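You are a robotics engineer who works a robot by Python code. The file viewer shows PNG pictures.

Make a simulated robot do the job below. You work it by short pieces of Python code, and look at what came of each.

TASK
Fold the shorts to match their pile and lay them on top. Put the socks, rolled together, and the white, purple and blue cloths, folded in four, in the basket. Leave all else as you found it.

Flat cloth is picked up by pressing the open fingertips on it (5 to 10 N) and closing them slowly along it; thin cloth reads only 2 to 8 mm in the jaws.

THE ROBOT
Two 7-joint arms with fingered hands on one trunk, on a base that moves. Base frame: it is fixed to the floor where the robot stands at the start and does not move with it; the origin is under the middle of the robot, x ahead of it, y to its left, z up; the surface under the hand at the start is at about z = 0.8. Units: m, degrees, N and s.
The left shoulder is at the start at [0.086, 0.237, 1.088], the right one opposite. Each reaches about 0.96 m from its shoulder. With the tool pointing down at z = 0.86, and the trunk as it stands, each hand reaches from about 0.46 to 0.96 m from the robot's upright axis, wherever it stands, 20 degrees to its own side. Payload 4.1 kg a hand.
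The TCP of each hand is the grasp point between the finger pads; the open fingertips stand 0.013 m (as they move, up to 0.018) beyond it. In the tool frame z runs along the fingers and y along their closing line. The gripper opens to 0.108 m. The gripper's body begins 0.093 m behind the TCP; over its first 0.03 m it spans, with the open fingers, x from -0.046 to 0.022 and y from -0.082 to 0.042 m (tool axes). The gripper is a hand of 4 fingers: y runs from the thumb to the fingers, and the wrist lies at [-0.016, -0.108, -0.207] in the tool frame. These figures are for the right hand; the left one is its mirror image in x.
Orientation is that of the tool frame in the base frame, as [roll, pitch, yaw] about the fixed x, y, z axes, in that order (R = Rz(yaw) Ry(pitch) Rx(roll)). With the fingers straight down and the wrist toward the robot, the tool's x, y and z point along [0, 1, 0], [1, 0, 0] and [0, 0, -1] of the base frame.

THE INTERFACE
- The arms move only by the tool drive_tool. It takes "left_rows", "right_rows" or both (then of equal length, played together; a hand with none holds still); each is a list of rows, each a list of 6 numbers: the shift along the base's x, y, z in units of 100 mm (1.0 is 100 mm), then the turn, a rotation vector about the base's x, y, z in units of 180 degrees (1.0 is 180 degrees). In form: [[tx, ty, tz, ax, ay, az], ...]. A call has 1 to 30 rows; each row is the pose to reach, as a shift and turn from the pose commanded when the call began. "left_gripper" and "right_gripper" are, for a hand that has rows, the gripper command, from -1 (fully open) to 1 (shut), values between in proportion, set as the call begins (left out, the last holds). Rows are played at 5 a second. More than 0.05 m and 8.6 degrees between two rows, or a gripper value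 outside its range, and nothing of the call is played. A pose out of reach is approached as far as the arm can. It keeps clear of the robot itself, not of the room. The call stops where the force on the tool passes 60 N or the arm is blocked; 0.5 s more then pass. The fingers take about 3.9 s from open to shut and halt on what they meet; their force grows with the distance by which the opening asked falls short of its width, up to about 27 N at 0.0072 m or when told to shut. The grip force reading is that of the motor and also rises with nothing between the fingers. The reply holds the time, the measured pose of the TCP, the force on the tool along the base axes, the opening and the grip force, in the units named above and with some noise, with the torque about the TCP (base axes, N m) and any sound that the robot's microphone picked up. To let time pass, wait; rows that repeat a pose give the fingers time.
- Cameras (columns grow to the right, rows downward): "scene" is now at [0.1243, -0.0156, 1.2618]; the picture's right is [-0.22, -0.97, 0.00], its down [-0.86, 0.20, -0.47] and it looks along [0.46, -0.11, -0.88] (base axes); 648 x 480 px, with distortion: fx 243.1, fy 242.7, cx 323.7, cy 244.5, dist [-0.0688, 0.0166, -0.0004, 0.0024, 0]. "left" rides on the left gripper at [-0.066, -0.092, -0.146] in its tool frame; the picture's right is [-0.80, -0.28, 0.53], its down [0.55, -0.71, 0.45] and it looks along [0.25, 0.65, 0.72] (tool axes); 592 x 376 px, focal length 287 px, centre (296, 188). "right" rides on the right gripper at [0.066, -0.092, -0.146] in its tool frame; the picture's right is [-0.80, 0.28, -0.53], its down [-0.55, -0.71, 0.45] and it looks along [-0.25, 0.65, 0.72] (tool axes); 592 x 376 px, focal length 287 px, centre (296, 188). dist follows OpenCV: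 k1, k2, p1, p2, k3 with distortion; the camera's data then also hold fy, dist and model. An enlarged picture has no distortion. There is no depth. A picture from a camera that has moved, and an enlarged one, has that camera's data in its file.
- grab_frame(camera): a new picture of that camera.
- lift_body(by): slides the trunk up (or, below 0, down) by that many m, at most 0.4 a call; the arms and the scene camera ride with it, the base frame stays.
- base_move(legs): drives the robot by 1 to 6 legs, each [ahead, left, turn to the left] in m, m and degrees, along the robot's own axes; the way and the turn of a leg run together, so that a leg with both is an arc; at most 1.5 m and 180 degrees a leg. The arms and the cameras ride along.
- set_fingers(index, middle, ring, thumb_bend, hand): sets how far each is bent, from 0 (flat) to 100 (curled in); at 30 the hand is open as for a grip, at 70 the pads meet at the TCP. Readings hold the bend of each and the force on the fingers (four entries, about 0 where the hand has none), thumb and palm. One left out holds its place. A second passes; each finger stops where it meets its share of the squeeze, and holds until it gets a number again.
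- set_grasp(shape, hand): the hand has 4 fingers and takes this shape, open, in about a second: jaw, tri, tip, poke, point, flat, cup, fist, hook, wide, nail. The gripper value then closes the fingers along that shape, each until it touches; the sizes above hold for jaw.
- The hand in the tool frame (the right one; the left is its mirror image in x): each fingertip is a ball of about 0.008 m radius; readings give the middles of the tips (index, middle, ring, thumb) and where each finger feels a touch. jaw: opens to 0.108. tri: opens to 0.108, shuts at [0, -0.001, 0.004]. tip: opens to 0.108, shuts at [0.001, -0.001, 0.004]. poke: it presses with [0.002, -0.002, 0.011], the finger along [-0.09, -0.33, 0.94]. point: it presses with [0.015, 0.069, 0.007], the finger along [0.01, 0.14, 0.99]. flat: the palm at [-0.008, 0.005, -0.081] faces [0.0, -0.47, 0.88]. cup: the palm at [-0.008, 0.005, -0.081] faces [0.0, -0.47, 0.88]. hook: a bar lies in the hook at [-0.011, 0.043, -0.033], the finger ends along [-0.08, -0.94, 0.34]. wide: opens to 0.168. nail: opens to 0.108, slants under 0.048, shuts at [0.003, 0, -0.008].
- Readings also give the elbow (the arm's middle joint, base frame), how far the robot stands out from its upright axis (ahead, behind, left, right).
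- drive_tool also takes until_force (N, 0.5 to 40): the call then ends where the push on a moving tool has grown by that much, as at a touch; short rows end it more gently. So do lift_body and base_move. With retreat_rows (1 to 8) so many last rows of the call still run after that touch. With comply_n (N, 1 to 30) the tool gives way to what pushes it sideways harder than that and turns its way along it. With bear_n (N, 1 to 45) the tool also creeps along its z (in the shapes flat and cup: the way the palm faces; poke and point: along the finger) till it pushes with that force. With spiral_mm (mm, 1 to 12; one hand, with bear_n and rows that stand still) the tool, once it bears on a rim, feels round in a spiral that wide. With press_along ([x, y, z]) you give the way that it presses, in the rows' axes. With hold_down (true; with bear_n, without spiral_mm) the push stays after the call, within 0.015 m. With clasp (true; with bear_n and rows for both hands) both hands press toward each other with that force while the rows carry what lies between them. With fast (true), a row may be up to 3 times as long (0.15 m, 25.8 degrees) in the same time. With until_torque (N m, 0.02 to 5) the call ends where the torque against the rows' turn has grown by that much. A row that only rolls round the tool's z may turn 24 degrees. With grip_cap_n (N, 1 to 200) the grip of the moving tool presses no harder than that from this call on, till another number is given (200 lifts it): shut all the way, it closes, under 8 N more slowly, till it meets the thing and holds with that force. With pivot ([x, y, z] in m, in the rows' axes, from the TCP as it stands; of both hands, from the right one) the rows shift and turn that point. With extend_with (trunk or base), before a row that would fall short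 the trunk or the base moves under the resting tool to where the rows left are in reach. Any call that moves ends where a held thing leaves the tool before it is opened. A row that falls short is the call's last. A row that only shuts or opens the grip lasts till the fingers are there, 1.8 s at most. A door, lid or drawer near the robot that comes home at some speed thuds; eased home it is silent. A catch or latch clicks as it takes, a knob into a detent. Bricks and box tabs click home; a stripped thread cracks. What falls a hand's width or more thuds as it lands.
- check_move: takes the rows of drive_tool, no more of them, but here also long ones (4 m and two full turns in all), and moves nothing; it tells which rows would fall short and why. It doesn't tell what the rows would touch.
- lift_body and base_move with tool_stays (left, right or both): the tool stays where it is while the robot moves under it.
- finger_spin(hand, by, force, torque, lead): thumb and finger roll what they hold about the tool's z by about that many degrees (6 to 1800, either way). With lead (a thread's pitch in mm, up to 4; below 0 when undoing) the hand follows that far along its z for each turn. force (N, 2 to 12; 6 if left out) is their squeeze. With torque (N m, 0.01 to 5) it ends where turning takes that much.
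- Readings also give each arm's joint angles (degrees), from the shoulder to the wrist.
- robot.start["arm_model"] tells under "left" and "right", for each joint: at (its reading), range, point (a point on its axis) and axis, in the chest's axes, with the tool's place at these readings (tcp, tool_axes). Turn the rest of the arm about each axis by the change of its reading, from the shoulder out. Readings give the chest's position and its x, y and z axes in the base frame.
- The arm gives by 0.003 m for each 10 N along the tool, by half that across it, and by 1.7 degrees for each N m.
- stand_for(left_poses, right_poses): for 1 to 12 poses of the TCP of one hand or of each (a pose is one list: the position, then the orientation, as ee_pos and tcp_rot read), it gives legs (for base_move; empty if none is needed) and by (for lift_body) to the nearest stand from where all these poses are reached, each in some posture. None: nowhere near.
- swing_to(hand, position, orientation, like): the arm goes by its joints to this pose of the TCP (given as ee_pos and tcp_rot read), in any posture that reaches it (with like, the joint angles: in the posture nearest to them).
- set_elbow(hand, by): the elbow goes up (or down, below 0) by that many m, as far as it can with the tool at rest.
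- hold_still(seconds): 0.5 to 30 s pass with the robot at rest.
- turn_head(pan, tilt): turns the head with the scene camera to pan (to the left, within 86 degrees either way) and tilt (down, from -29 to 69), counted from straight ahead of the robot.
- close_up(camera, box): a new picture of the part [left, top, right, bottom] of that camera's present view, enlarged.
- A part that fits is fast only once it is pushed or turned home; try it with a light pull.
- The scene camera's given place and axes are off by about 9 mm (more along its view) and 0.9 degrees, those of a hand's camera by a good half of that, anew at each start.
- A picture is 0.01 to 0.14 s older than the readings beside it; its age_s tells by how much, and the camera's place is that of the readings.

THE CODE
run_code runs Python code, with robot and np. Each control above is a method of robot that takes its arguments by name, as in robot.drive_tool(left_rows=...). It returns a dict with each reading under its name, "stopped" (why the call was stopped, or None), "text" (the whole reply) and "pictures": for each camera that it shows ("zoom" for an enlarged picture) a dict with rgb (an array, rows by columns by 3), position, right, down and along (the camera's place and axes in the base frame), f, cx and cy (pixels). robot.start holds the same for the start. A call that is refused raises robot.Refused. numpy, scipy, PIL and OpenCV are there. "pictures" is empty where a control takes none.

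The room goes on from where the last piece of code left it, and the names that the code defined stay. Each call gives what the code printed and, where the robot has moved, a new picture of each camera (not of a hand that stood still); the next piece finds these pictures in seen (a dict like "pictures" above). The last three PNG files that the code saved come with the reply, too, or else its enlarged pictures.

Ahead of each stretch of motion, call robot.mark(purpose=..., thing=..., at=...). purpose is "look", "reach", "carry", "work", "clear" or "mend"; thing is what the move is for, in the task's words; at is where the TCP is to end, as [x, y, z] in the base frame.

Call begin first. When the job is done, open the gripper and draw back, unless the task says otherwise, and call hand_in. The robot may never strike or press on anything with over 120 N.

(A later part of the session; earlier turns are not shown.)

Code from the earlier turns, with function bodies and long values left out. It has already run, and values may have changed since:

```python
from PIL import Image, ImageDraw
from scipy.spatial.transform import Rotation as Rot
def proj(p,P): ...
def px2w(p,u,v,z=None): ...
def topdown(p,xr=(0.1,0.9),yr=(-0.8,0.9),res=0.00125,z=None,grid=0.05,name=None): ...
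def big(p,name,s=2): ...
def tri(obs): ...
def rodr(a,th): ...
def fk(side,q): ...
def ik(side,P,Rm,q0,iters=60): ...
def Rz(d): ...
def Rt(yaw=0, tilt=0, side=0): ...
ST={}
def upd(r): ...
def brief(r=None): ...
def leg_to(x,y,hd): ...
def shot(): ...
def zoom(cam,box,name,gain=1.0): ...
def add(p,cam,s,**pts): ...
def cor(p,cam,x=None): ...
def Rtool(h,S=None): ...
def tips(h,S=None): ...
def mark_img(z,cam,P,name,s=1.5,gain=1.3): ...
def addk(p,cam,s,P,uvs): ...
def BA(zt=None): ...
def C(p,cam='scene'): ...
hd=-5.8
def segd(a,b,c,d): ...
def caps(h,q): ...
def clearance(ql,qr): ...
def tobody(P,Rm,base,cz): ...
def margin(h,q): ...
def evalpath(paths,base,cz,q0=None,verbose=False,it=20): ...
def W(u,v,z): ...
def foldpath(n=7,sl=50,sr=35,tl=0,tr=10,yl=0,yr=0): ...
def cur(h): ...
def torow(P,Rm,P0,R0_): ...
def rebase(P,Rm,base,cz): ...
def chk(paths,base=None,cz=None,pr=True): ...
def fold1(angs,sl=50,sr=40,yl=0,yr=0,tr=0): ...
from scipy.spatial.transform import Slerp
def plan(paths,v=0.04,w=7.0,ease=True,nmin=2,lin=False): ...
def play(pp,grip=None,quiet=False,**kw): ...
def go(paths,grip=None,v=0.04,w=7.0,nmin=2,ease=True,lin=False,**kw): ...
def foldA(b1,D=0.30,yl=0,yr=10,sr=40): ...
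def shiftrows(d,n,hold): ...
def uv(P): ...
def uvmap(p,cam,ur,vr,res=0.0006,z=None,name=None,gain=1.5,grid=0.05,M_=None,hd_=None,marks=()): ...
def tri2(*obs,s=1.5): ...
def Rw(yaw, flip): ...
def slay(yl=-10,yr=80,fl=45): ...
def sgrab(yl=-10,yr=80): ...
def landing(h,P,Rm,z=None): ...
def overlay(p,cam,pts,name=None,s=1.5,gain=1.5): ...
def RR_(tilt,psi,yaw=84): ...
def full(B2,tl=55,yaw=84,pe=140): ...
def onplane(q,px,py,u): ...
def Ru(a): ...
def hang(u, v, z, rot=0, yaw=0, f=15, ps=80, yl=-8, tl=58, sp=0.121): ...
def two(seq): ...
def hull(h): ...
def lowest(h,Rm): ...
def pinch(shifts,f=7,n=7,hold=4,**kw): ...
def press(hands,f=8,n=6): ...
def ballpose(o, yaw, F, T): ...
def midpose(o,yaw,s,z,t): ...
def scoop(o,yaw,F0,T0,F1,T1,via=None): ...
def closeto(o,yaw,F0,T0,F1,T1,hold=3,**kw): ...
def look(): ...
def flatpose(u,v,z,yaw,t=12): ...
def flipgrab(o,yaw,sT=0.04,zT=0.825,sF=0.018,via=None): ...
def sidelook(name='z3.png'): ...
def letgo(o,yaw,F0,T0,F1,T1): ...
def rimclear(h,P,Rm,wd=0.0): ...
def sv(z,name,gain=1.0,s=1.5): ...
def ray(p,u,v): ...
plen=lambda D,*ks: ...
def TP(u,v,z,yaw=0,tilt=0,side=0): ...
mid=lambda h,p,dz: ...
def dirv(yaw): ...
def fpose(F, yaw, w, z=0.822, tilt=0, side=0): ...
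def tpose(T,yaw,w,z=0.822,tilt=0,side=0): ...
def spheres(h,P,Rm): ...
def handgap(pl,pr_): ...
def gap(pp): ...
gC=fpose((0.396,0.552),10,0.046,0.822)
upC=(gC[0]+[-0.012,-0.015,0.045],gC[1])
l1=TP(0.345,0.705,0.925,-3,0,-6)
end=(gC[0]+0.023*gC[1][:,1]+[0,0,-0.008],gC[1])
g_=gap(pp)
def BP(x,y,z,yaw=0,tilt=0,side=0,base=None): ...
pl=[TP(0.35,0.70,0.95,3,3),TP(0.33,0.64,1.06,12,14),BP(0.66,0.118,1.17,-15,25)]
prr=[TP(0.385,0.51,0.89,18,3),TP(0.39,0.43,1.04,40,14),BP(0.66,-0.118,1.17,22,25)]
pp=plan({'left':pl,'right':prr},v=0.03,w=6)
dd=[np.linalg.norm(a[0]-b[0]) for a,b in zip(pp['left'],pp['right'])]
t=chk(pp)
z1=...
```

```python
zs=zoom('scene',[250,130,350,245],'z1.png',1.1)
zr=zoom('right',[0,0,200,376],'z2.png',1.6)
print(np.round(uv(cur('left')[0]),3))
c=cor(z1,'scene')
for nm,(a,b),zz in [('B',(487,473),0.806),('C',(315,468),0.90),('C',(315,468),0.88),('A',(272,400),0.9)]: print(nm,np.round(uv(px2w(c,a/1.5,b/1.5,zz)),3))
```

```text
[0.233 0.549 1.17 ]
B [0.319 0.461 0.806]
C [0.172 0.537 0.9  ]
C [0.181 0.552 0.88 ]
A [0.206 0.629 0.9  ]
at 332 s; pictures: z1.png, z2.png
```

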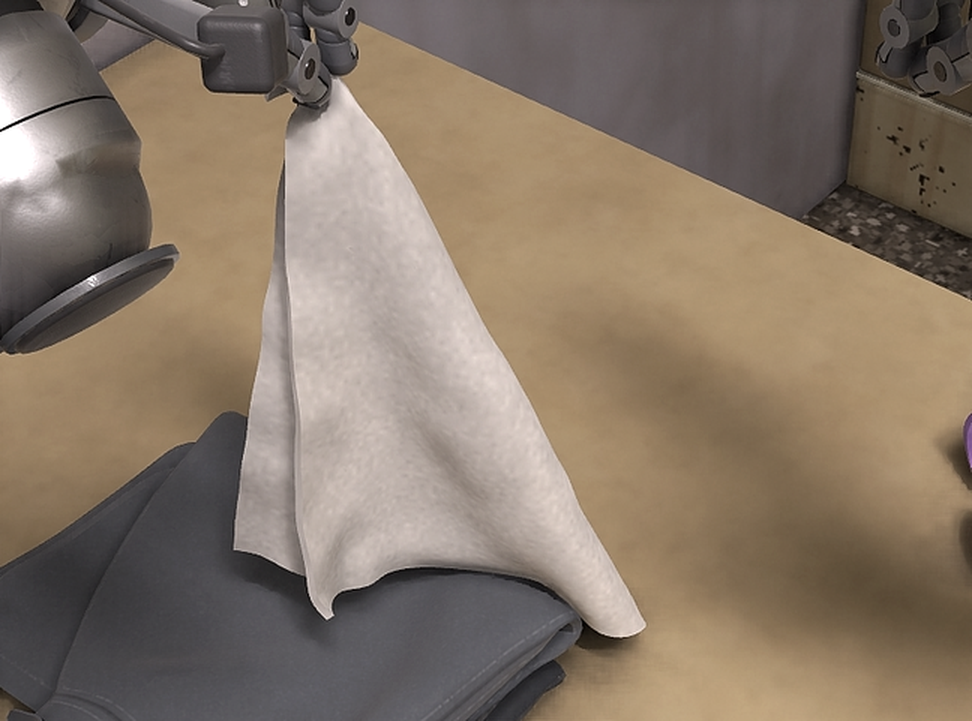

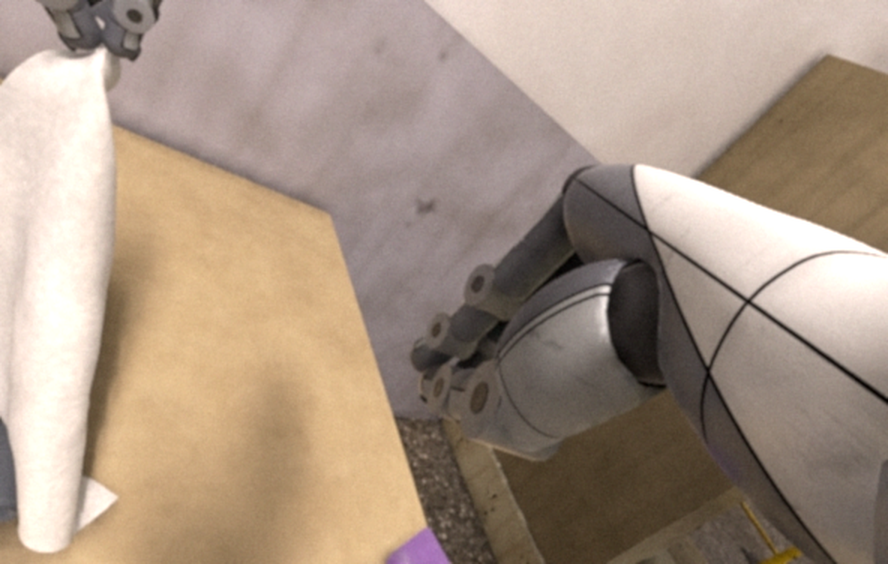

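```python
print([ (j['range']) for j in robot.start['arm_model']['right']['joints']] if 'joints' in robot.start['arm_model']['right'] else robot.start['arm_model']['right'].keys())
def Rs(head,pitch,roll=0):
    # right/left hand "handshake": fingers point along world heading, pitched down; tool y to the right of it (roll 0)
    z=Rz(head)@np.array([np.cos(np.radians(pitch)),0,-np.sin(np.radians(pitch))]); y=Rz(head)@np.array([0,-1.,0])
    Rm=np.array([np.cross(y,z),y,z]).T
    return Rm@Rz(roll)
b=ST['robot x, y, heading']; cz=ST['chest position'][2]
def interp(h,p,n=8):
    P0,R0_=cur(h); S=Slerp([0,1],Rot.from_matrix([R0_,p[1]])); return [(P0+(p[0]-P0)*k/n,S(k/n).as_matrix()) for k in range(1,n+1)]
def qend(h,path):
    q=np.array(ST[h+'_joint angles']); w=0
    for P,Rm in path:
        q,e,pts=ik(h,*tobody(P,Rm,b,cz),q,25); w=max(w,e)
    return round(w,3),round(margin(h,q)),np.round(q).astype(int).tolist()
for yaw in (15,30,45,60,80):
    for tilt in (25,45):
        print('L',yaw,tilt,qend('left',interp('left',BP(0.66,0.05,1.25,yaw,tilt))))
for head in (-40,-20,0,20,40):
    for pitch in (10,35):
        print('R',head,pitch,qend('right',interp('right',(BP(0.60,0.03,0.98)[0],Rs(b[2]+head,pitch)),14)))
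```

```text
dict_keys(['at', 'range', 'point', 'axis', 'slides', 'tcp', 'tool_axes'])
L 15 25 (np.float64(0.0), 22, [108, 46, -95, 122, 47, -93, 118])
L 15 45 (np.float64(0.0), 10, [53, 10, -42, 113, -31, -105, 52])
L 30 25 (np.float64(0.0), 19, [119, 38, -105, 117, 63, -96, 131])
L 30 45 (np.float64(0.0), 7, [120, 31, -115, 120, 50, -108, 142])
L 45 25 (np.float64(0.0), 18, [127, 30, -112, 108, 79, -97, 140])
L 45 45 (np.float64(0.0), 11, [130, 19, -123, 110, 74, -104, 150])
L 60 25 (np.float64(0.0), 17, [131, 21, -118, 96, 95, -98, 143])
L 60 45 (np.float64(0.0), 12, [133, 9, -128, 96, 92, -103, 148])
L 80 25 (np.float64(0.0), 9, [131, 11, -124, 77, 113, -106, 143])
L 80 45 (np.float64(0.0), 2, [129, 0, -133, 73, 108, -113, 142])
R -40 10 (np.float64(0.131), 2, [27, -21, -35, 61, -82, -113, 170])
R -40 35 (np.float64(0.144), 2, [32, -21, -32, 61, -61, -113, 170])
R -20 10 (np.float64(0.044), 2, [25, -21, -41, 63, -79, -109, 170])
R -20 35 (np.float64(0.042), 2, [29, -21, -39, 68, -61, -113, 158])
R 0 10 (np.float64(0.0), 3, [16, -15, -45, 74, -81, -90, 169])
R 0 35 (np.float64(0.0), 3, [21, -20, -41, 81, -65, -101, 142])
R 20 10 (np.float64(0.0), 12, [8, -7, -46, 89, -76, -68, 160])
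R 20 35 (np.float64(0.0), 12, [15, -11, -45, 96, -56, -88, 129])
R 40 10 (np.float64(0.0), 17, [0, -6, -36, 99, -65, -38, 142])
R 40 35 (np.float64(0.0), 21, [14, -2, -44, 107, -40, -76, 115])
at 332 s; pictures: none, as the robot has not moved
```

```python
WB=tuple(W(-0.28,0.0,0)[:2])+(hd,)
pl=[BP(0.66,0.08,1.215,-15,27),BP(0.66,0.02,1.255,-15,30)]
prr=[BP(0.62,-0.20,1.10,25,22),BP(0.58,-0.24,1.02,25,20)]
pp=plan({'left':pl,'right':prr},v=0.025,w=6)
t=chk(pp); print(evalpath(pp,ST['robot x, y, heading'],ST['chest position'][2]),gap(pp),WB)
if 'every' in t:
    robot.mark(purpose='mend',thing='white cloth',at=W(0.38,0.02,1.255).tolist())
    play(pp,grip={'right':0.05})
    z1=zoom('scene',[220,100,430,300],'z1.png',1.1)
```

```text
every row is in reach
(np.float64(0.0), np.float64(0.152), 12) 0.168 (np.float64(-0.07556659847206071), np.float64(0.233895763211225), -5.8)
t 335.3 stop=None base [0.0052, 0.2646, 33.7] chest z 1.282
 left p[0.5434, 0.6473, 1.2547] r[150.3, 0.1, 108.6] F[0.1, 1.7, -0.9] w0.0000 g27.1 ff[0.0, 0.0, 0.0, 0.0, 0.1, 0.0] q[62, 31, -42, 125, 18, -94, 58]
 right p[0.6204, 0.386, 1.0202] r[159.8, 0.2, 148.7] F[-1.0, -0.7, 2.5] w0.0513 g0.1 ff[0.1, 0.0, 0.0, 0.0, 0.0, 0.0] q[32, 76, -57, 132, 12, -41, 68]
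at 335 s; pictures: scene, right, left, z1.png
```

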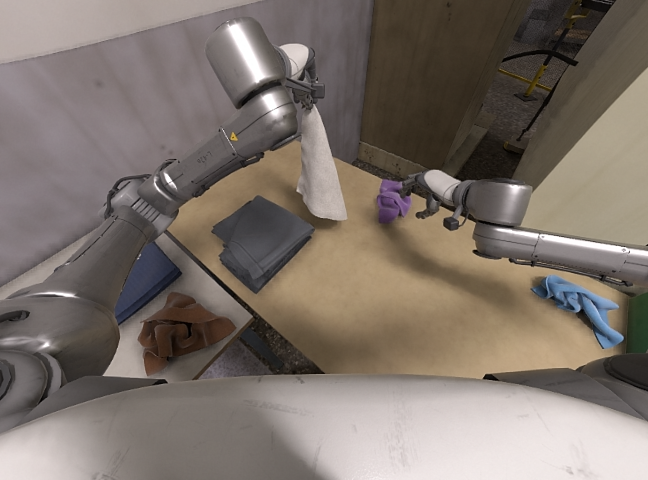

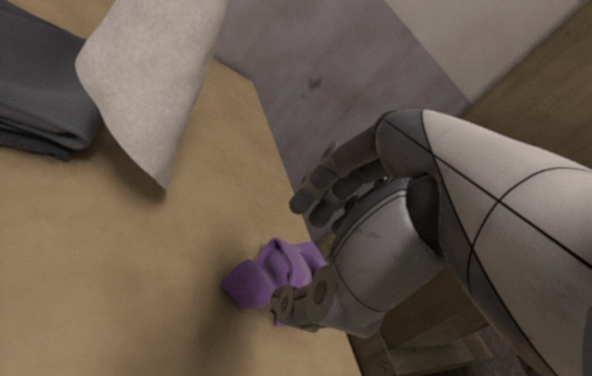

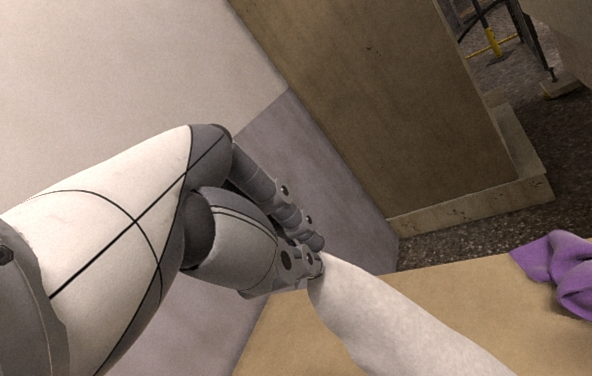

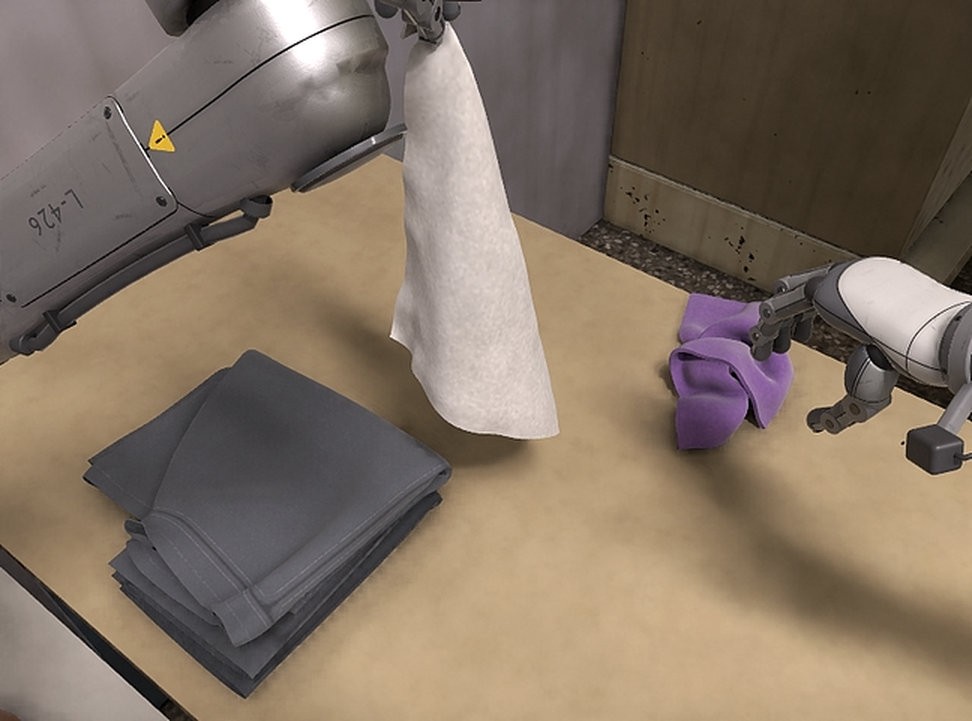

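```python
r=robot.base_move(legs=[leg_to(*WB)]); brief(r)
zs=zoom('scene',[250,90,400,250],'z1.png',1.1)
zr=zoom('right',[0,0,300,230],'z2.png',1.6)
print(np.round(uv(cur('left')[0]),3),np.round(uv(np.r_[ST['robot x, y, heading'][:2],0]),3))
```

```text
t 341.8 stop=None base [-0.0713, 0.2379, -6.3] chest z 1.282
 left p[0.5838, 0.1866, 1.2547] r[150.3, 0.1, 69.0] F[1.5, 2.9, -2.0] w0.0000 g26.6 ff[0.1, 0.1, 0.0, 0.1, 0.1, 0.0] q[62, 31, -42, 125, 18, -94, 58]
 right p[0.4757, -0.0634, 1.0202] r[159.8, 0.2, 108.9] F[0.6, 0.0, 0.6] w0.0513 g0.0 ff[0.0, 0.1, 0.1, 0.0, 0.0, 0.0] q[32, 76, -57, 132, 12, -41, 68]
[0.381 0.02  1.255] [-0.276  0.004  0.   ]
at 342 s; pictures: scene, right, left, z1.png, z2.png
```

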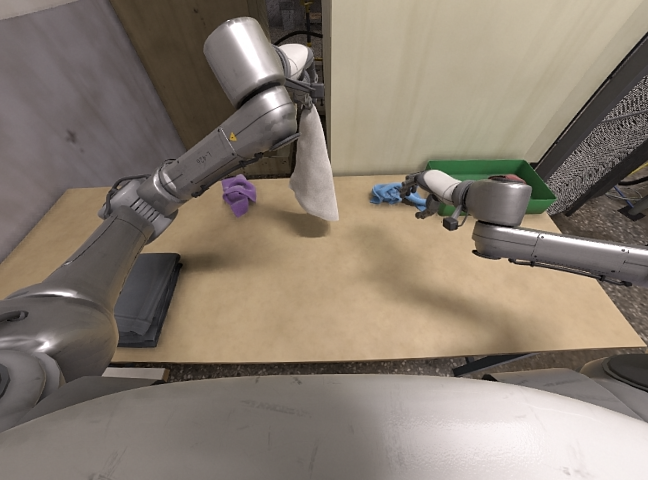

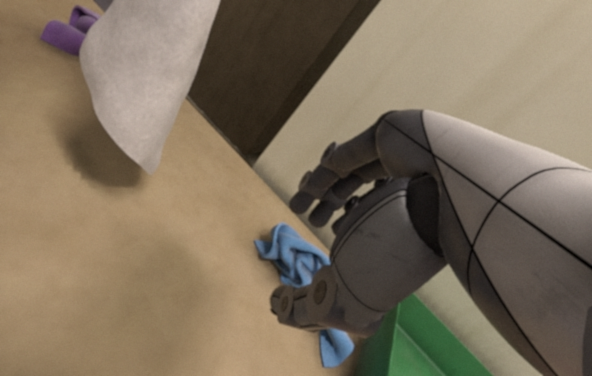

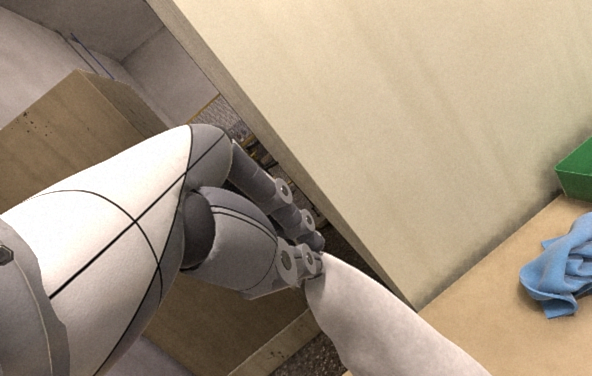

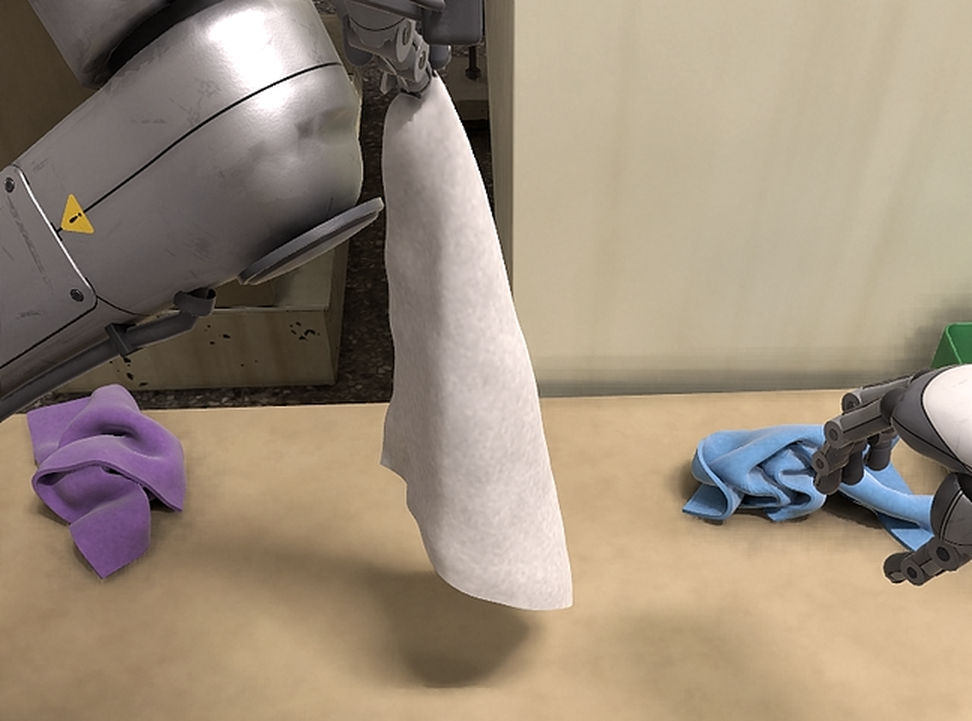

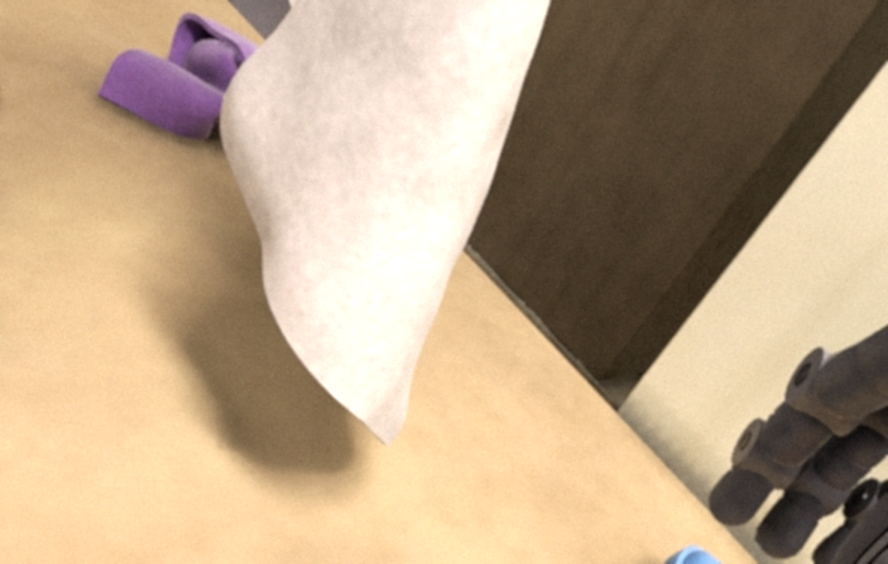

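```python
X,e=tri2((zs,'scene',572,604),(zr,'right',388,443)); print('B',np.round(uv(X),3),e)
pl=[TP(0.49,0.13,1.25,-28,28),TP(0.555,0.195,1.215,-40,25),TP(0.52,0.165,1.165,-44,22),TP(0.41,0.05,1.075,-50,16)]
r1=TP(0.42,-0.33,1.03,45,15); r0=cur('right')
prr=interp('right',r1,4)
pp=plan({'left':pl,'right':prr},v=0.025,w=6)
t=chk(pp); print(evalpath(pp,ST['robot x, y, heading'],ST['chest position'][2]),gap(pp))
if 'every' in t:
    robot.mark(purpose='work',thing='white cloth',at=W(0.24,-0.14,0.83).tolist())
    play(pp)
    zs=zoom('scene',[230,110,410,280],'z1.png',1.1)
```

```text
B [ 0.374 -0.073  0.876] 11.4
every row is in reach
(np.float64(0.0), np.float64(0.271), 13) 0.278
t 351.7 stop=None base [-0.0713, 0.2379, -6.3] chest z 1.282
 left p[0.6155, 0.2142, 1.0756] r[163.9, 0.0, 34.1] F[0.7, 2.0, -0.9] w0.0000 g26.9 ff[0.0, 0.1, 0.1, 0.0, 0.1, 0.0] q[49, 40, -40, 111, 54, -60, 16]
 right p[0.5883, -0.1646, 1.0302] r[164.8, 0.1, 129.2] F[1.6, 1.5, 1.3] w0.0513 g0.0 ff[0.0, 0.0, 0.0, 0.1, 0.1, 0.1] q[74, 78, -87, 101, 114, -19, -25]
at 352 s; pictures: scene, right, left, z1.png
```

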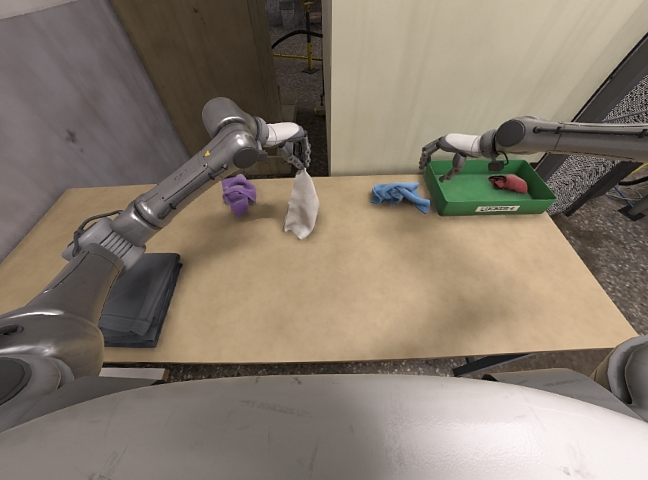

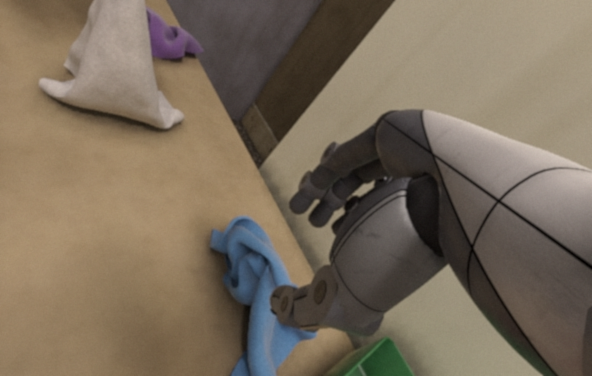

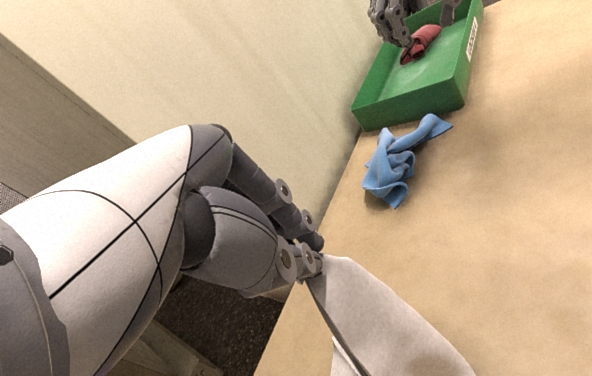

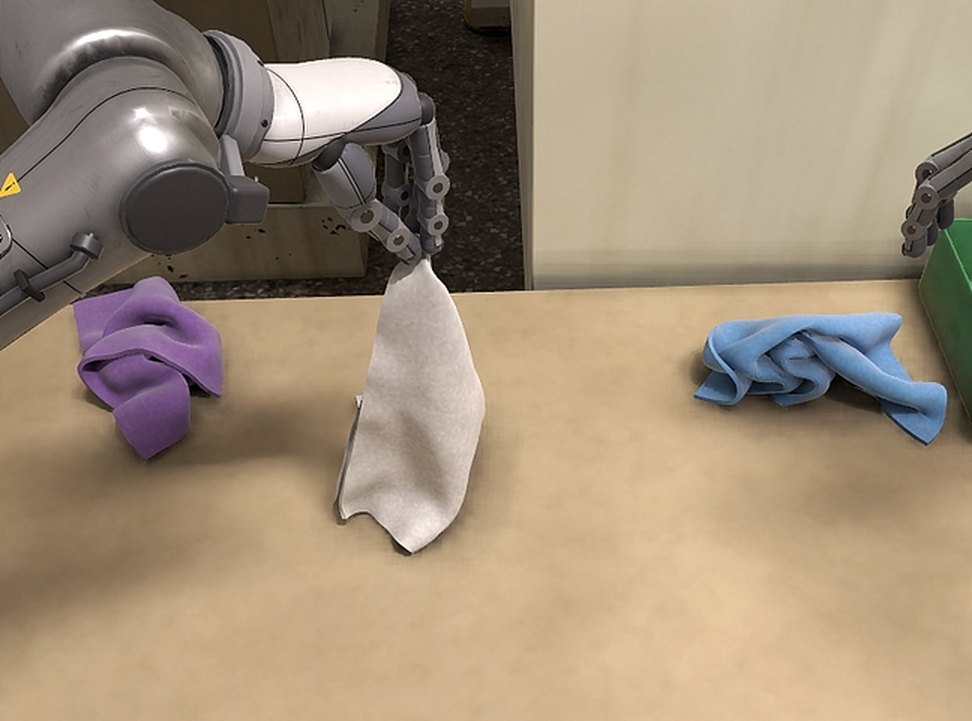

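```python
z0=zoom('right',[20,0,240,150],'z2.png',1.6)
pl=[TP(0.35,-0.05,0.99,-58,10),TP(0.30,-0.14,0.905,-68,4)]
prr=[TP(0.46,-0.37,1.03,48,15),TP(0.48,-0.39,1.03,50,15)]
pp=plan({'left':pl},v=0.025,w=6)
t=chk(pp); print(evalpath(pp,ST['robot x, y, heading'],ST['chest position'][2]),gap(pp))
if 'every' in t:
    play(pp)
    zs=zoom('scene',[250,130,430,280],'z1.png',1.1)
    zr=zoom('right',[0,0,240,200],'z3.png',1.6)
```

```text
every row is in reach
(np.float64(0.0), 9, 34) 0.159
t 355.3 stop=None base [-0.0713, 0.2379, -6.3] chest z 1.282
 left p[0.4875, 0.036, 0.9039] r[176.0, 0.1, 16.1] F[1.0, 0.9, -0.4] w0.0000 g27.0 ff[0.1, 0.0, 0.0, 0.0, 0.0, 0.1] q[49, 18, -61, 99, 44, -60, 12]
 right p[0.5876, -0.1651, 1.03] r[164.8, 0.1, 129.2] F[1.8, 0.5, 1.0] w0.0513 g0.0 ff[0.0, 0.0, 0.0, 0.0, 0.0, 0.0] q[74, 78, -87, 101, 114, -19, -24]
at 356 s; pictures: scene, left, z2.png, z1.png, z3.png
```

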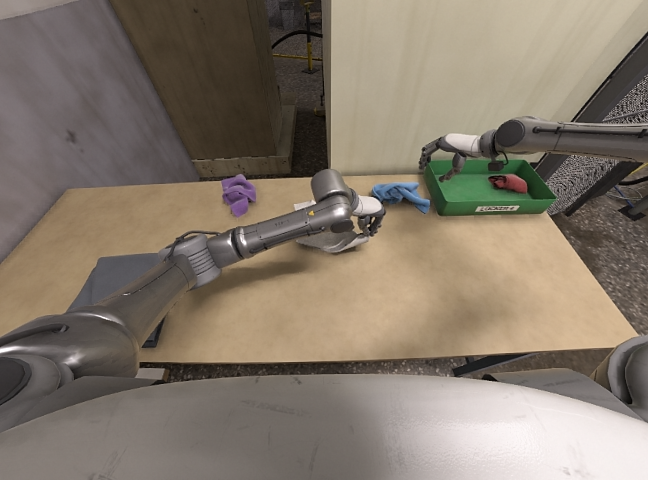

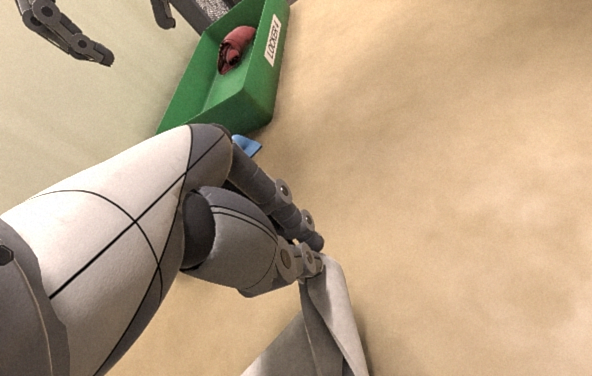

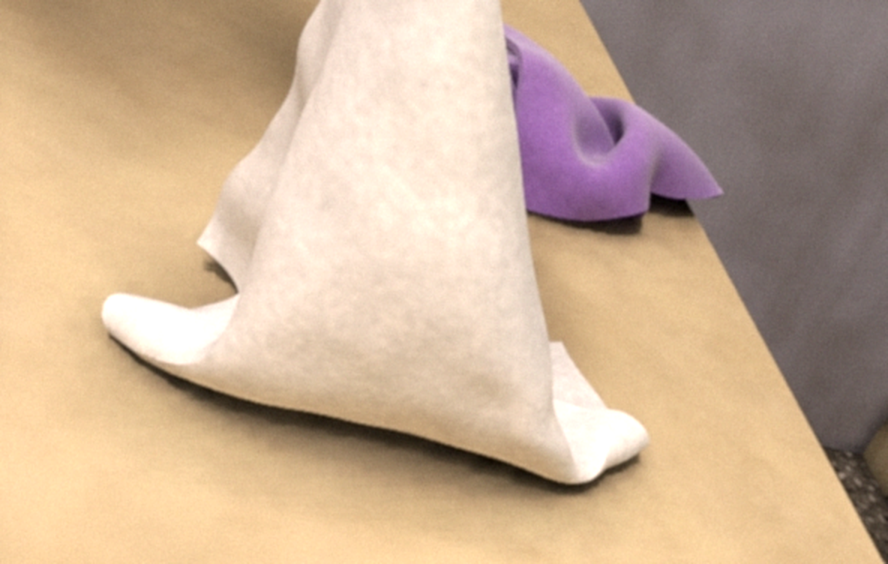

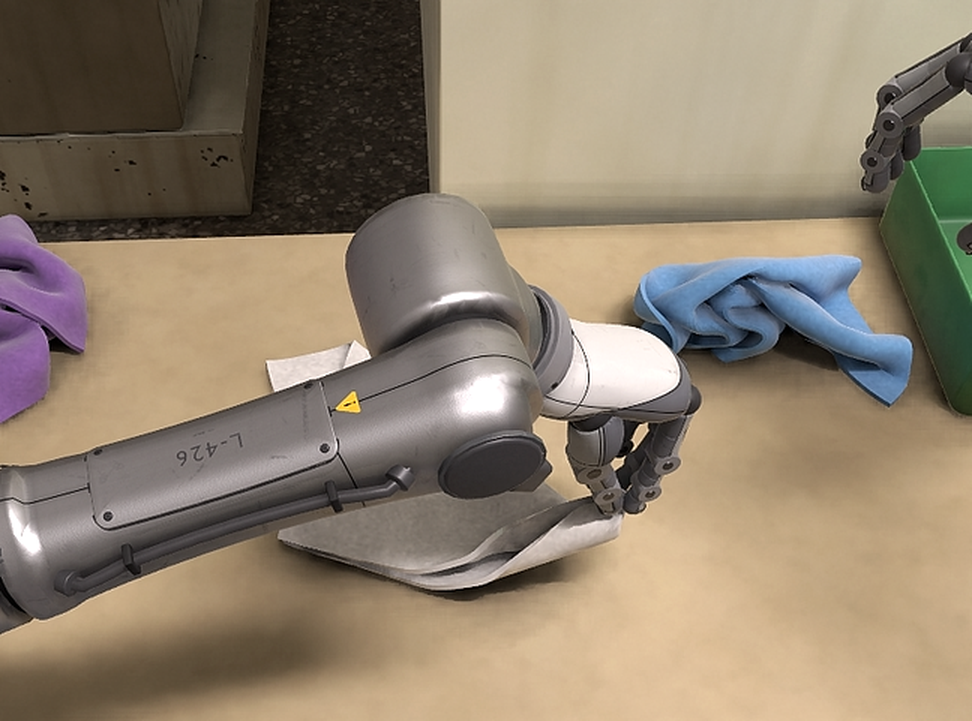

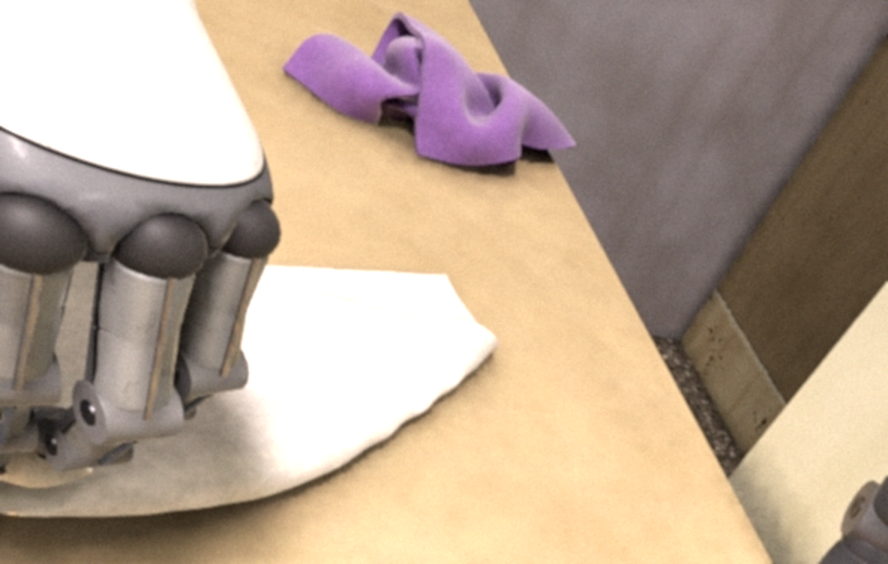

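```python
pl=[TP(0.285,-0.175,0.86,-70,-3),TP(0.272,-0.202,0.822,-72,-10)]
pp=plan({'left':pl},v=0.02,w=5)
t=chk(pp)
if 'every' in t:
    play(pp,quiet=True)
    robot.mark(purpose='clear',thing='white cloth',at=W(0.36,0.16,1.0).tolist())
    play(plan({'left':[TP(0.272,-0.204,0.826,-72,-10)]},ease=False,nmin=4),grip={'left':0.05},quiet=True)
    pl=[TP(0.275,-0.20,0.88,-70,-3),TP(0.32,-0.02,0.97,-55,8),TP(0.36,0.19,0.98,-45,10)]
    go({'left':pl},v=0.04)
    zs=zoom('scene',[270,160,420,290],'z1.png',1.1)
    zr=zoom('right',[0,20,240,220],'z3.png',1.2)
    pl_=robot.grab_frame(camera='left')['pictures']['left']; big(pl_,'z2.png')
```

```text
every row is in reach
t 360.1 stop=stopped in row 4 (left hand): the held thing left the tool; the commanded pose is now the measured one base [-0.0713, 0.2379, -6.3] chest z 1.282
 left p[0.4616, -0.0094, 0.9029] r[-178.7, 0.1, 16.5] F[0.1, 0.9, 0.3] w0.0394 g0.1 ff[0.0, 0.0, 0.0, 0.1, 0.0, 0.1] q[53, 10, -63, 94, 43, -66, 16]
 right p[0.5876, -0.1646, 1.0302] r[164.8, 0.1, 129.2] F[0.6, 1.2, 0.8] w0.0513 g0.0 ff[0.0, 0.0, 0.0, 0.1, 0.0, 0.0] q[74, 78, -87, 101, 114, -19, -25]
  !! left off by 0.394
at 360 s; pictures: scene, left, z1.png, z3.png, z2.png
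```

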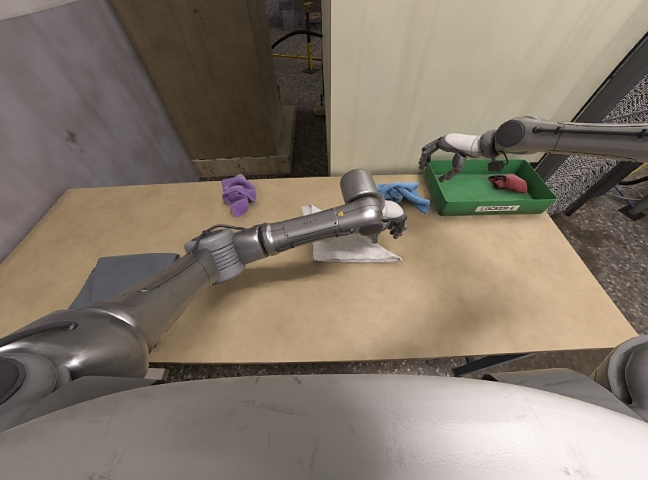

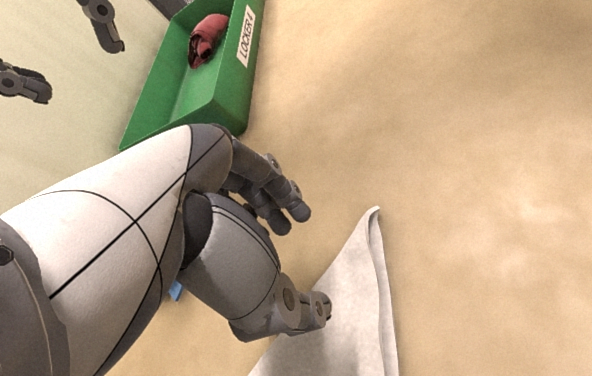

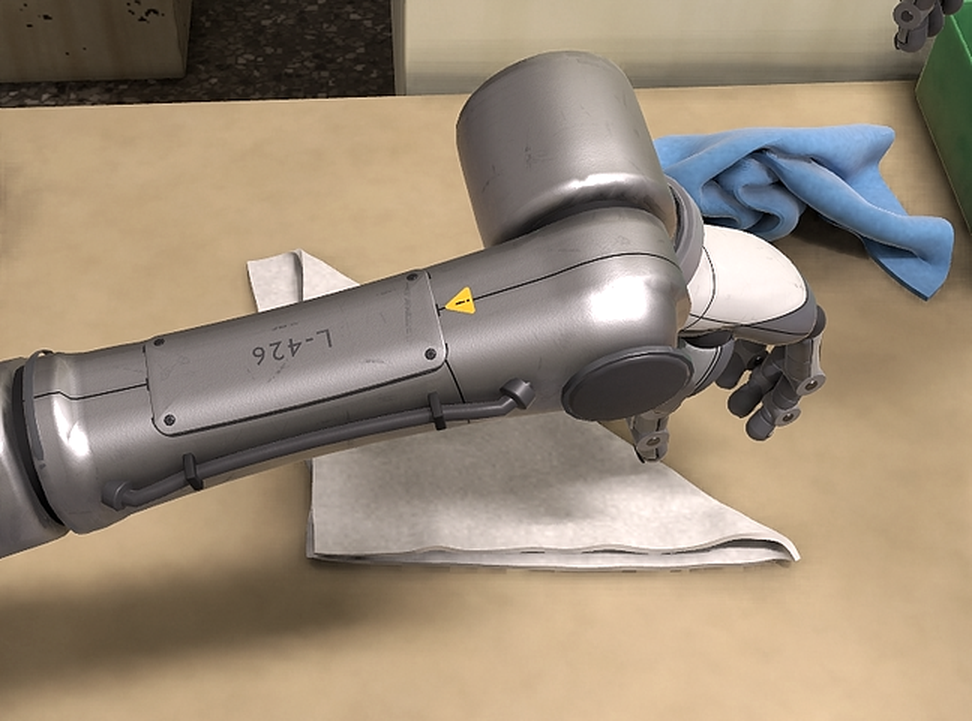

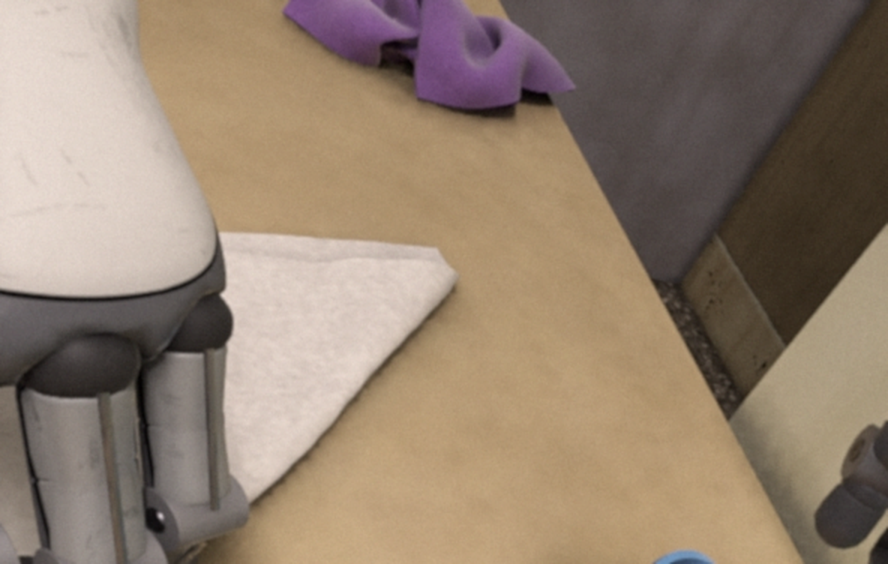

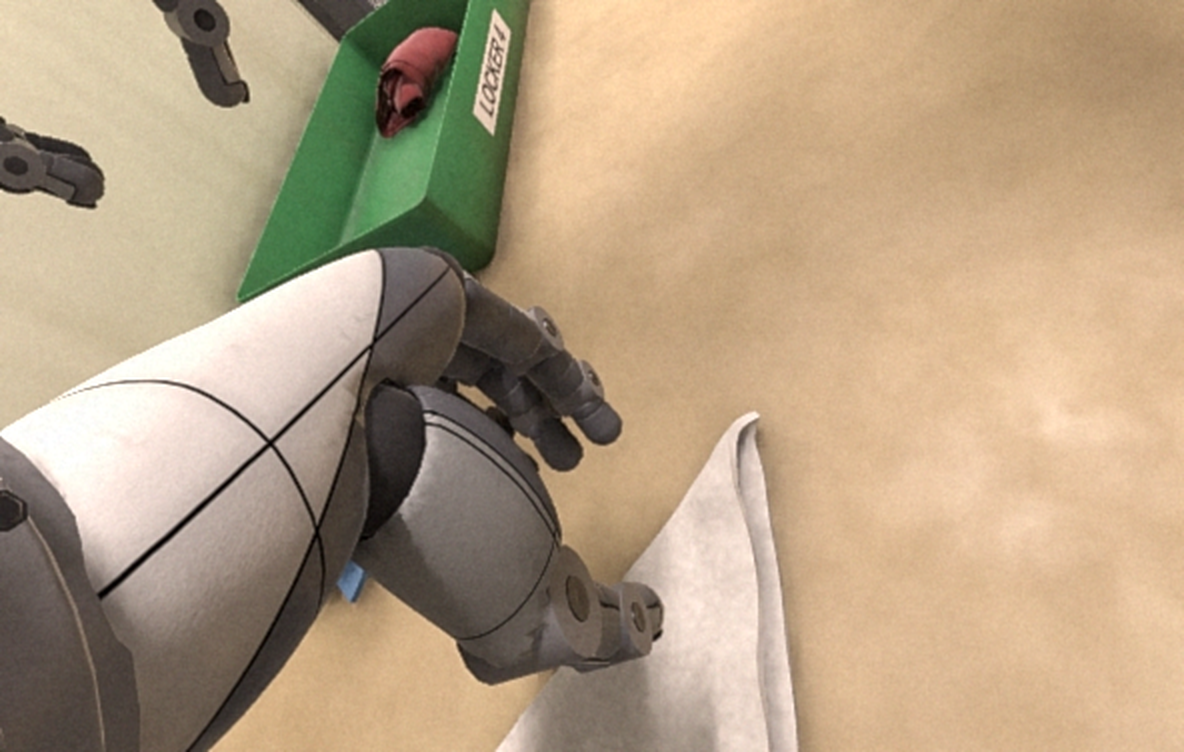

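```python
robot.mark(purpose='mend',thing='white cloth',at=W(0.27,0.06,0.82).tolist())
pl=[TP(0.26,-0.05,0.93,-45,3),TP(0.235,0.115,0.895,-20,5)]
prr=[TP(0.34,-0.32,0.98,42,10),TP(0.235,-0.26,0.895,30,5)]
pp=plan({'left':pl,'right':prr},v=0.04,w=7)
t=chk(pp); print(evalpath(pp,ST['robot x, y, heading'],ST['chest position'][2]),gap(pp))
if 'every' in t:
    play(pp,grip={'left':0.045,'right':0.045})
    zs=zoom('scene',[270,170,420,290],'z1.png',1.1)
    zl=zoom('left',[290,130,450,290],'z2.png',1.1)
    zr=zoom('right',[140,130,300,290],'z3.png',1.5)
```

```text
every row is in reach
(np.float64(0.0), np.float64(0.138), 14) 0.133
t 362.9 stop=None base [-0.0713, 0.2379, -6.3] chest z 1.282
 left p[0.449, 0.2965, 0.8954] r[175.1, 0.0, 64.1] F[0.0, 1.2, 0.3] w0.0449 g0.2 ff[0.0, 0.1, 0.1, 0.0, 0.0, 0.0] q[19, 37, -50, 130, 8, -79, 49]
 right p[0.4104, -0.0761, 0.8957] r[175.0, -0.1, 114.1] F[0.2, -0.3, 0.7] w0.0445 g0.0 ff[0.0, 0.1, 0.0, 0.0, 0.1, 0.0] q[33, 76, -72, 128, 15, -38, 61]
at 363 s; pictures: scene, right, left, z1.png, z2.png, z3.png
```

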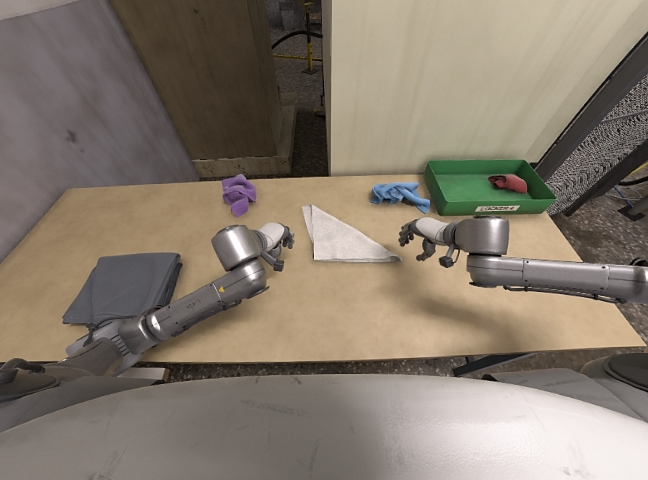

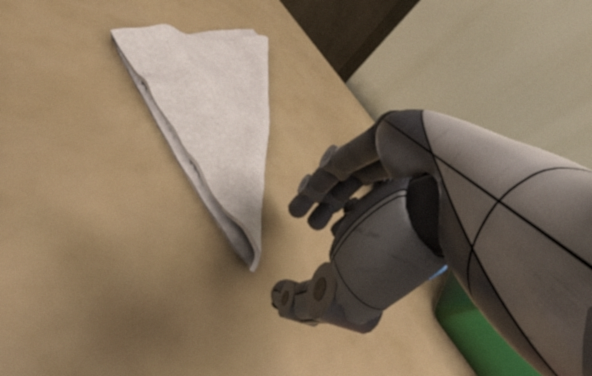

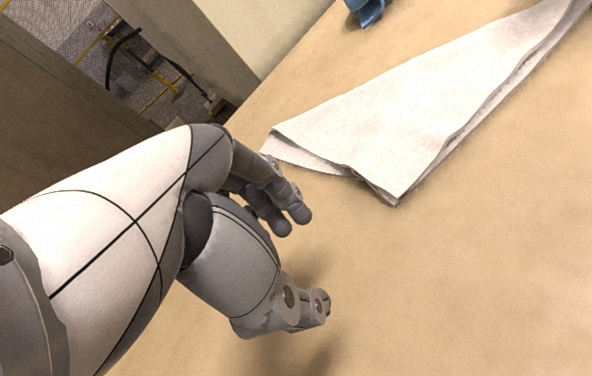

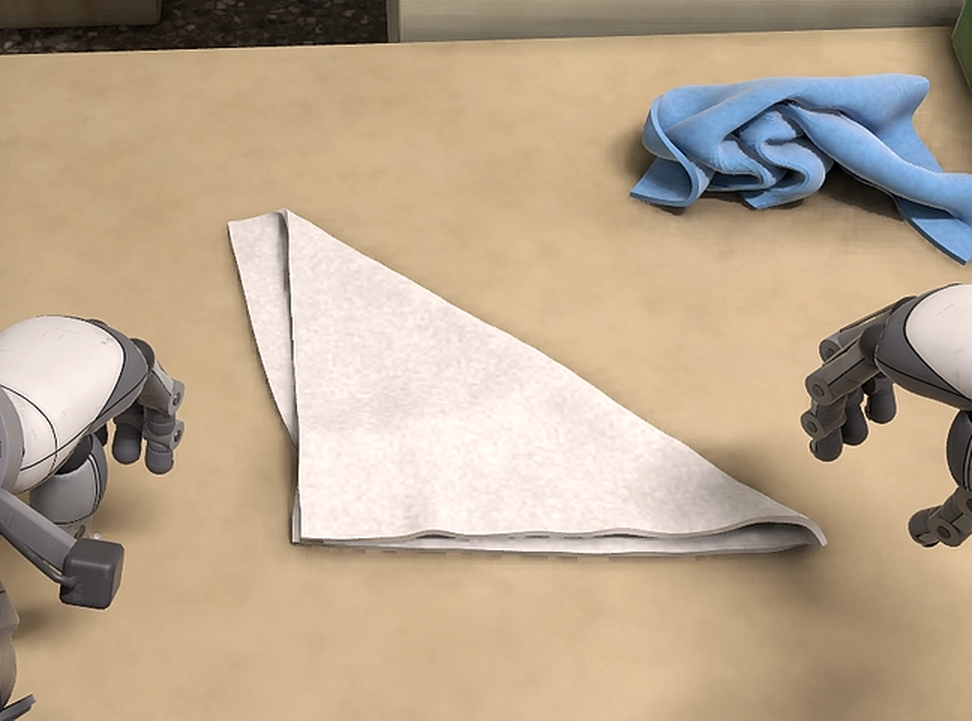

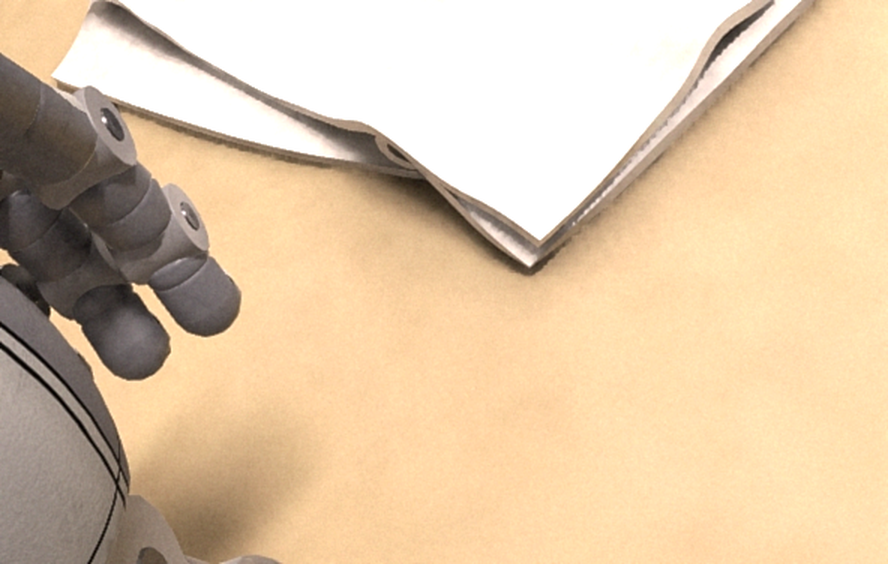

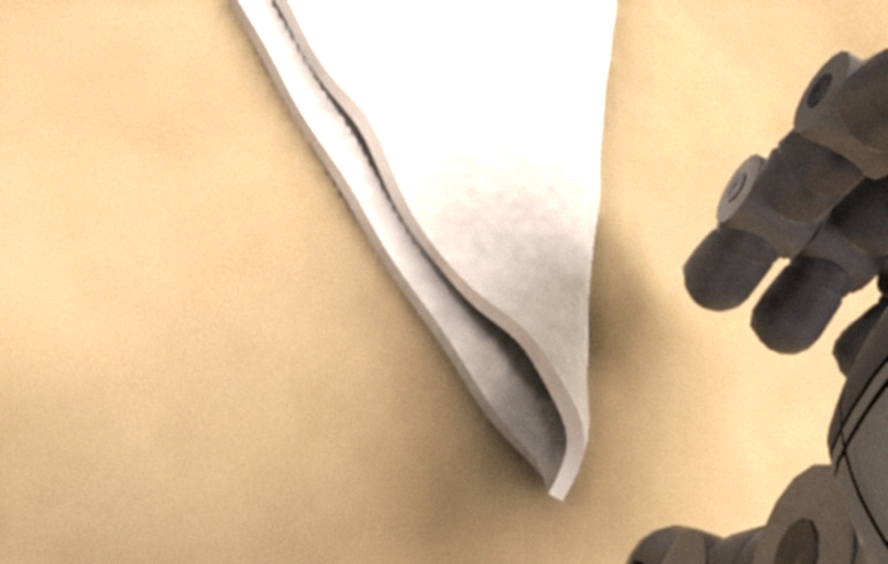

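```python
zl0=zoom('left',[290,130,450,290],'z2.png',0.85)
zrA=zoom('right',[90,5,210,125],'z3.png',1.2)
for nm,o_ in {'A':[(zl0,'left',539,240),(zs,'scene',300,536)],'C':[(zl0,'left',530,265),(zs,'scene',293,542)],'D':[(zr,'right',556,497),(zs,'scene',824,545)],'B':[(zl0,'left',52,76),(zs,'scene',229,221)],
              'pleat':[(zl0,'left',365,124),(zs,'scene',298,440)],'Dtop':[(zr,'right',522,335),(zs,'scene',775,516)]}.items():
    X,e=tri2(*o_); print(nm,np.round(uv(X),4),e)
im1=uvmap(zl0,'left',(0.22,0.40),(-0.04,0.10),res=0.0003,z=0.807,gain=0.85,grid=0.02)
im2=uvmap(zr,'right',(0.22,0.40),(-0.26,-0.10),res=0.0003,z=0.807,gain=1.2,grid=0.02)
Image.fromarray(np.hstack([im1,im2])).save('z1.png')
```

```text
A [0.2603 0.031  0.8185] 1.6
C [0.2633 0.0354 0.8084] 0.7
D [ 0.2522 -0.2551  0.8062] 0.8
B [0.5186 0.0775 0.7996] 1.5
pleat [0.315  0.0318 0.8347] 2.3
Dtop [ 0.2484 -0.22    0.8406] 5.0
at 363 s; pictures: z2.png, z3.png, z1.png
```

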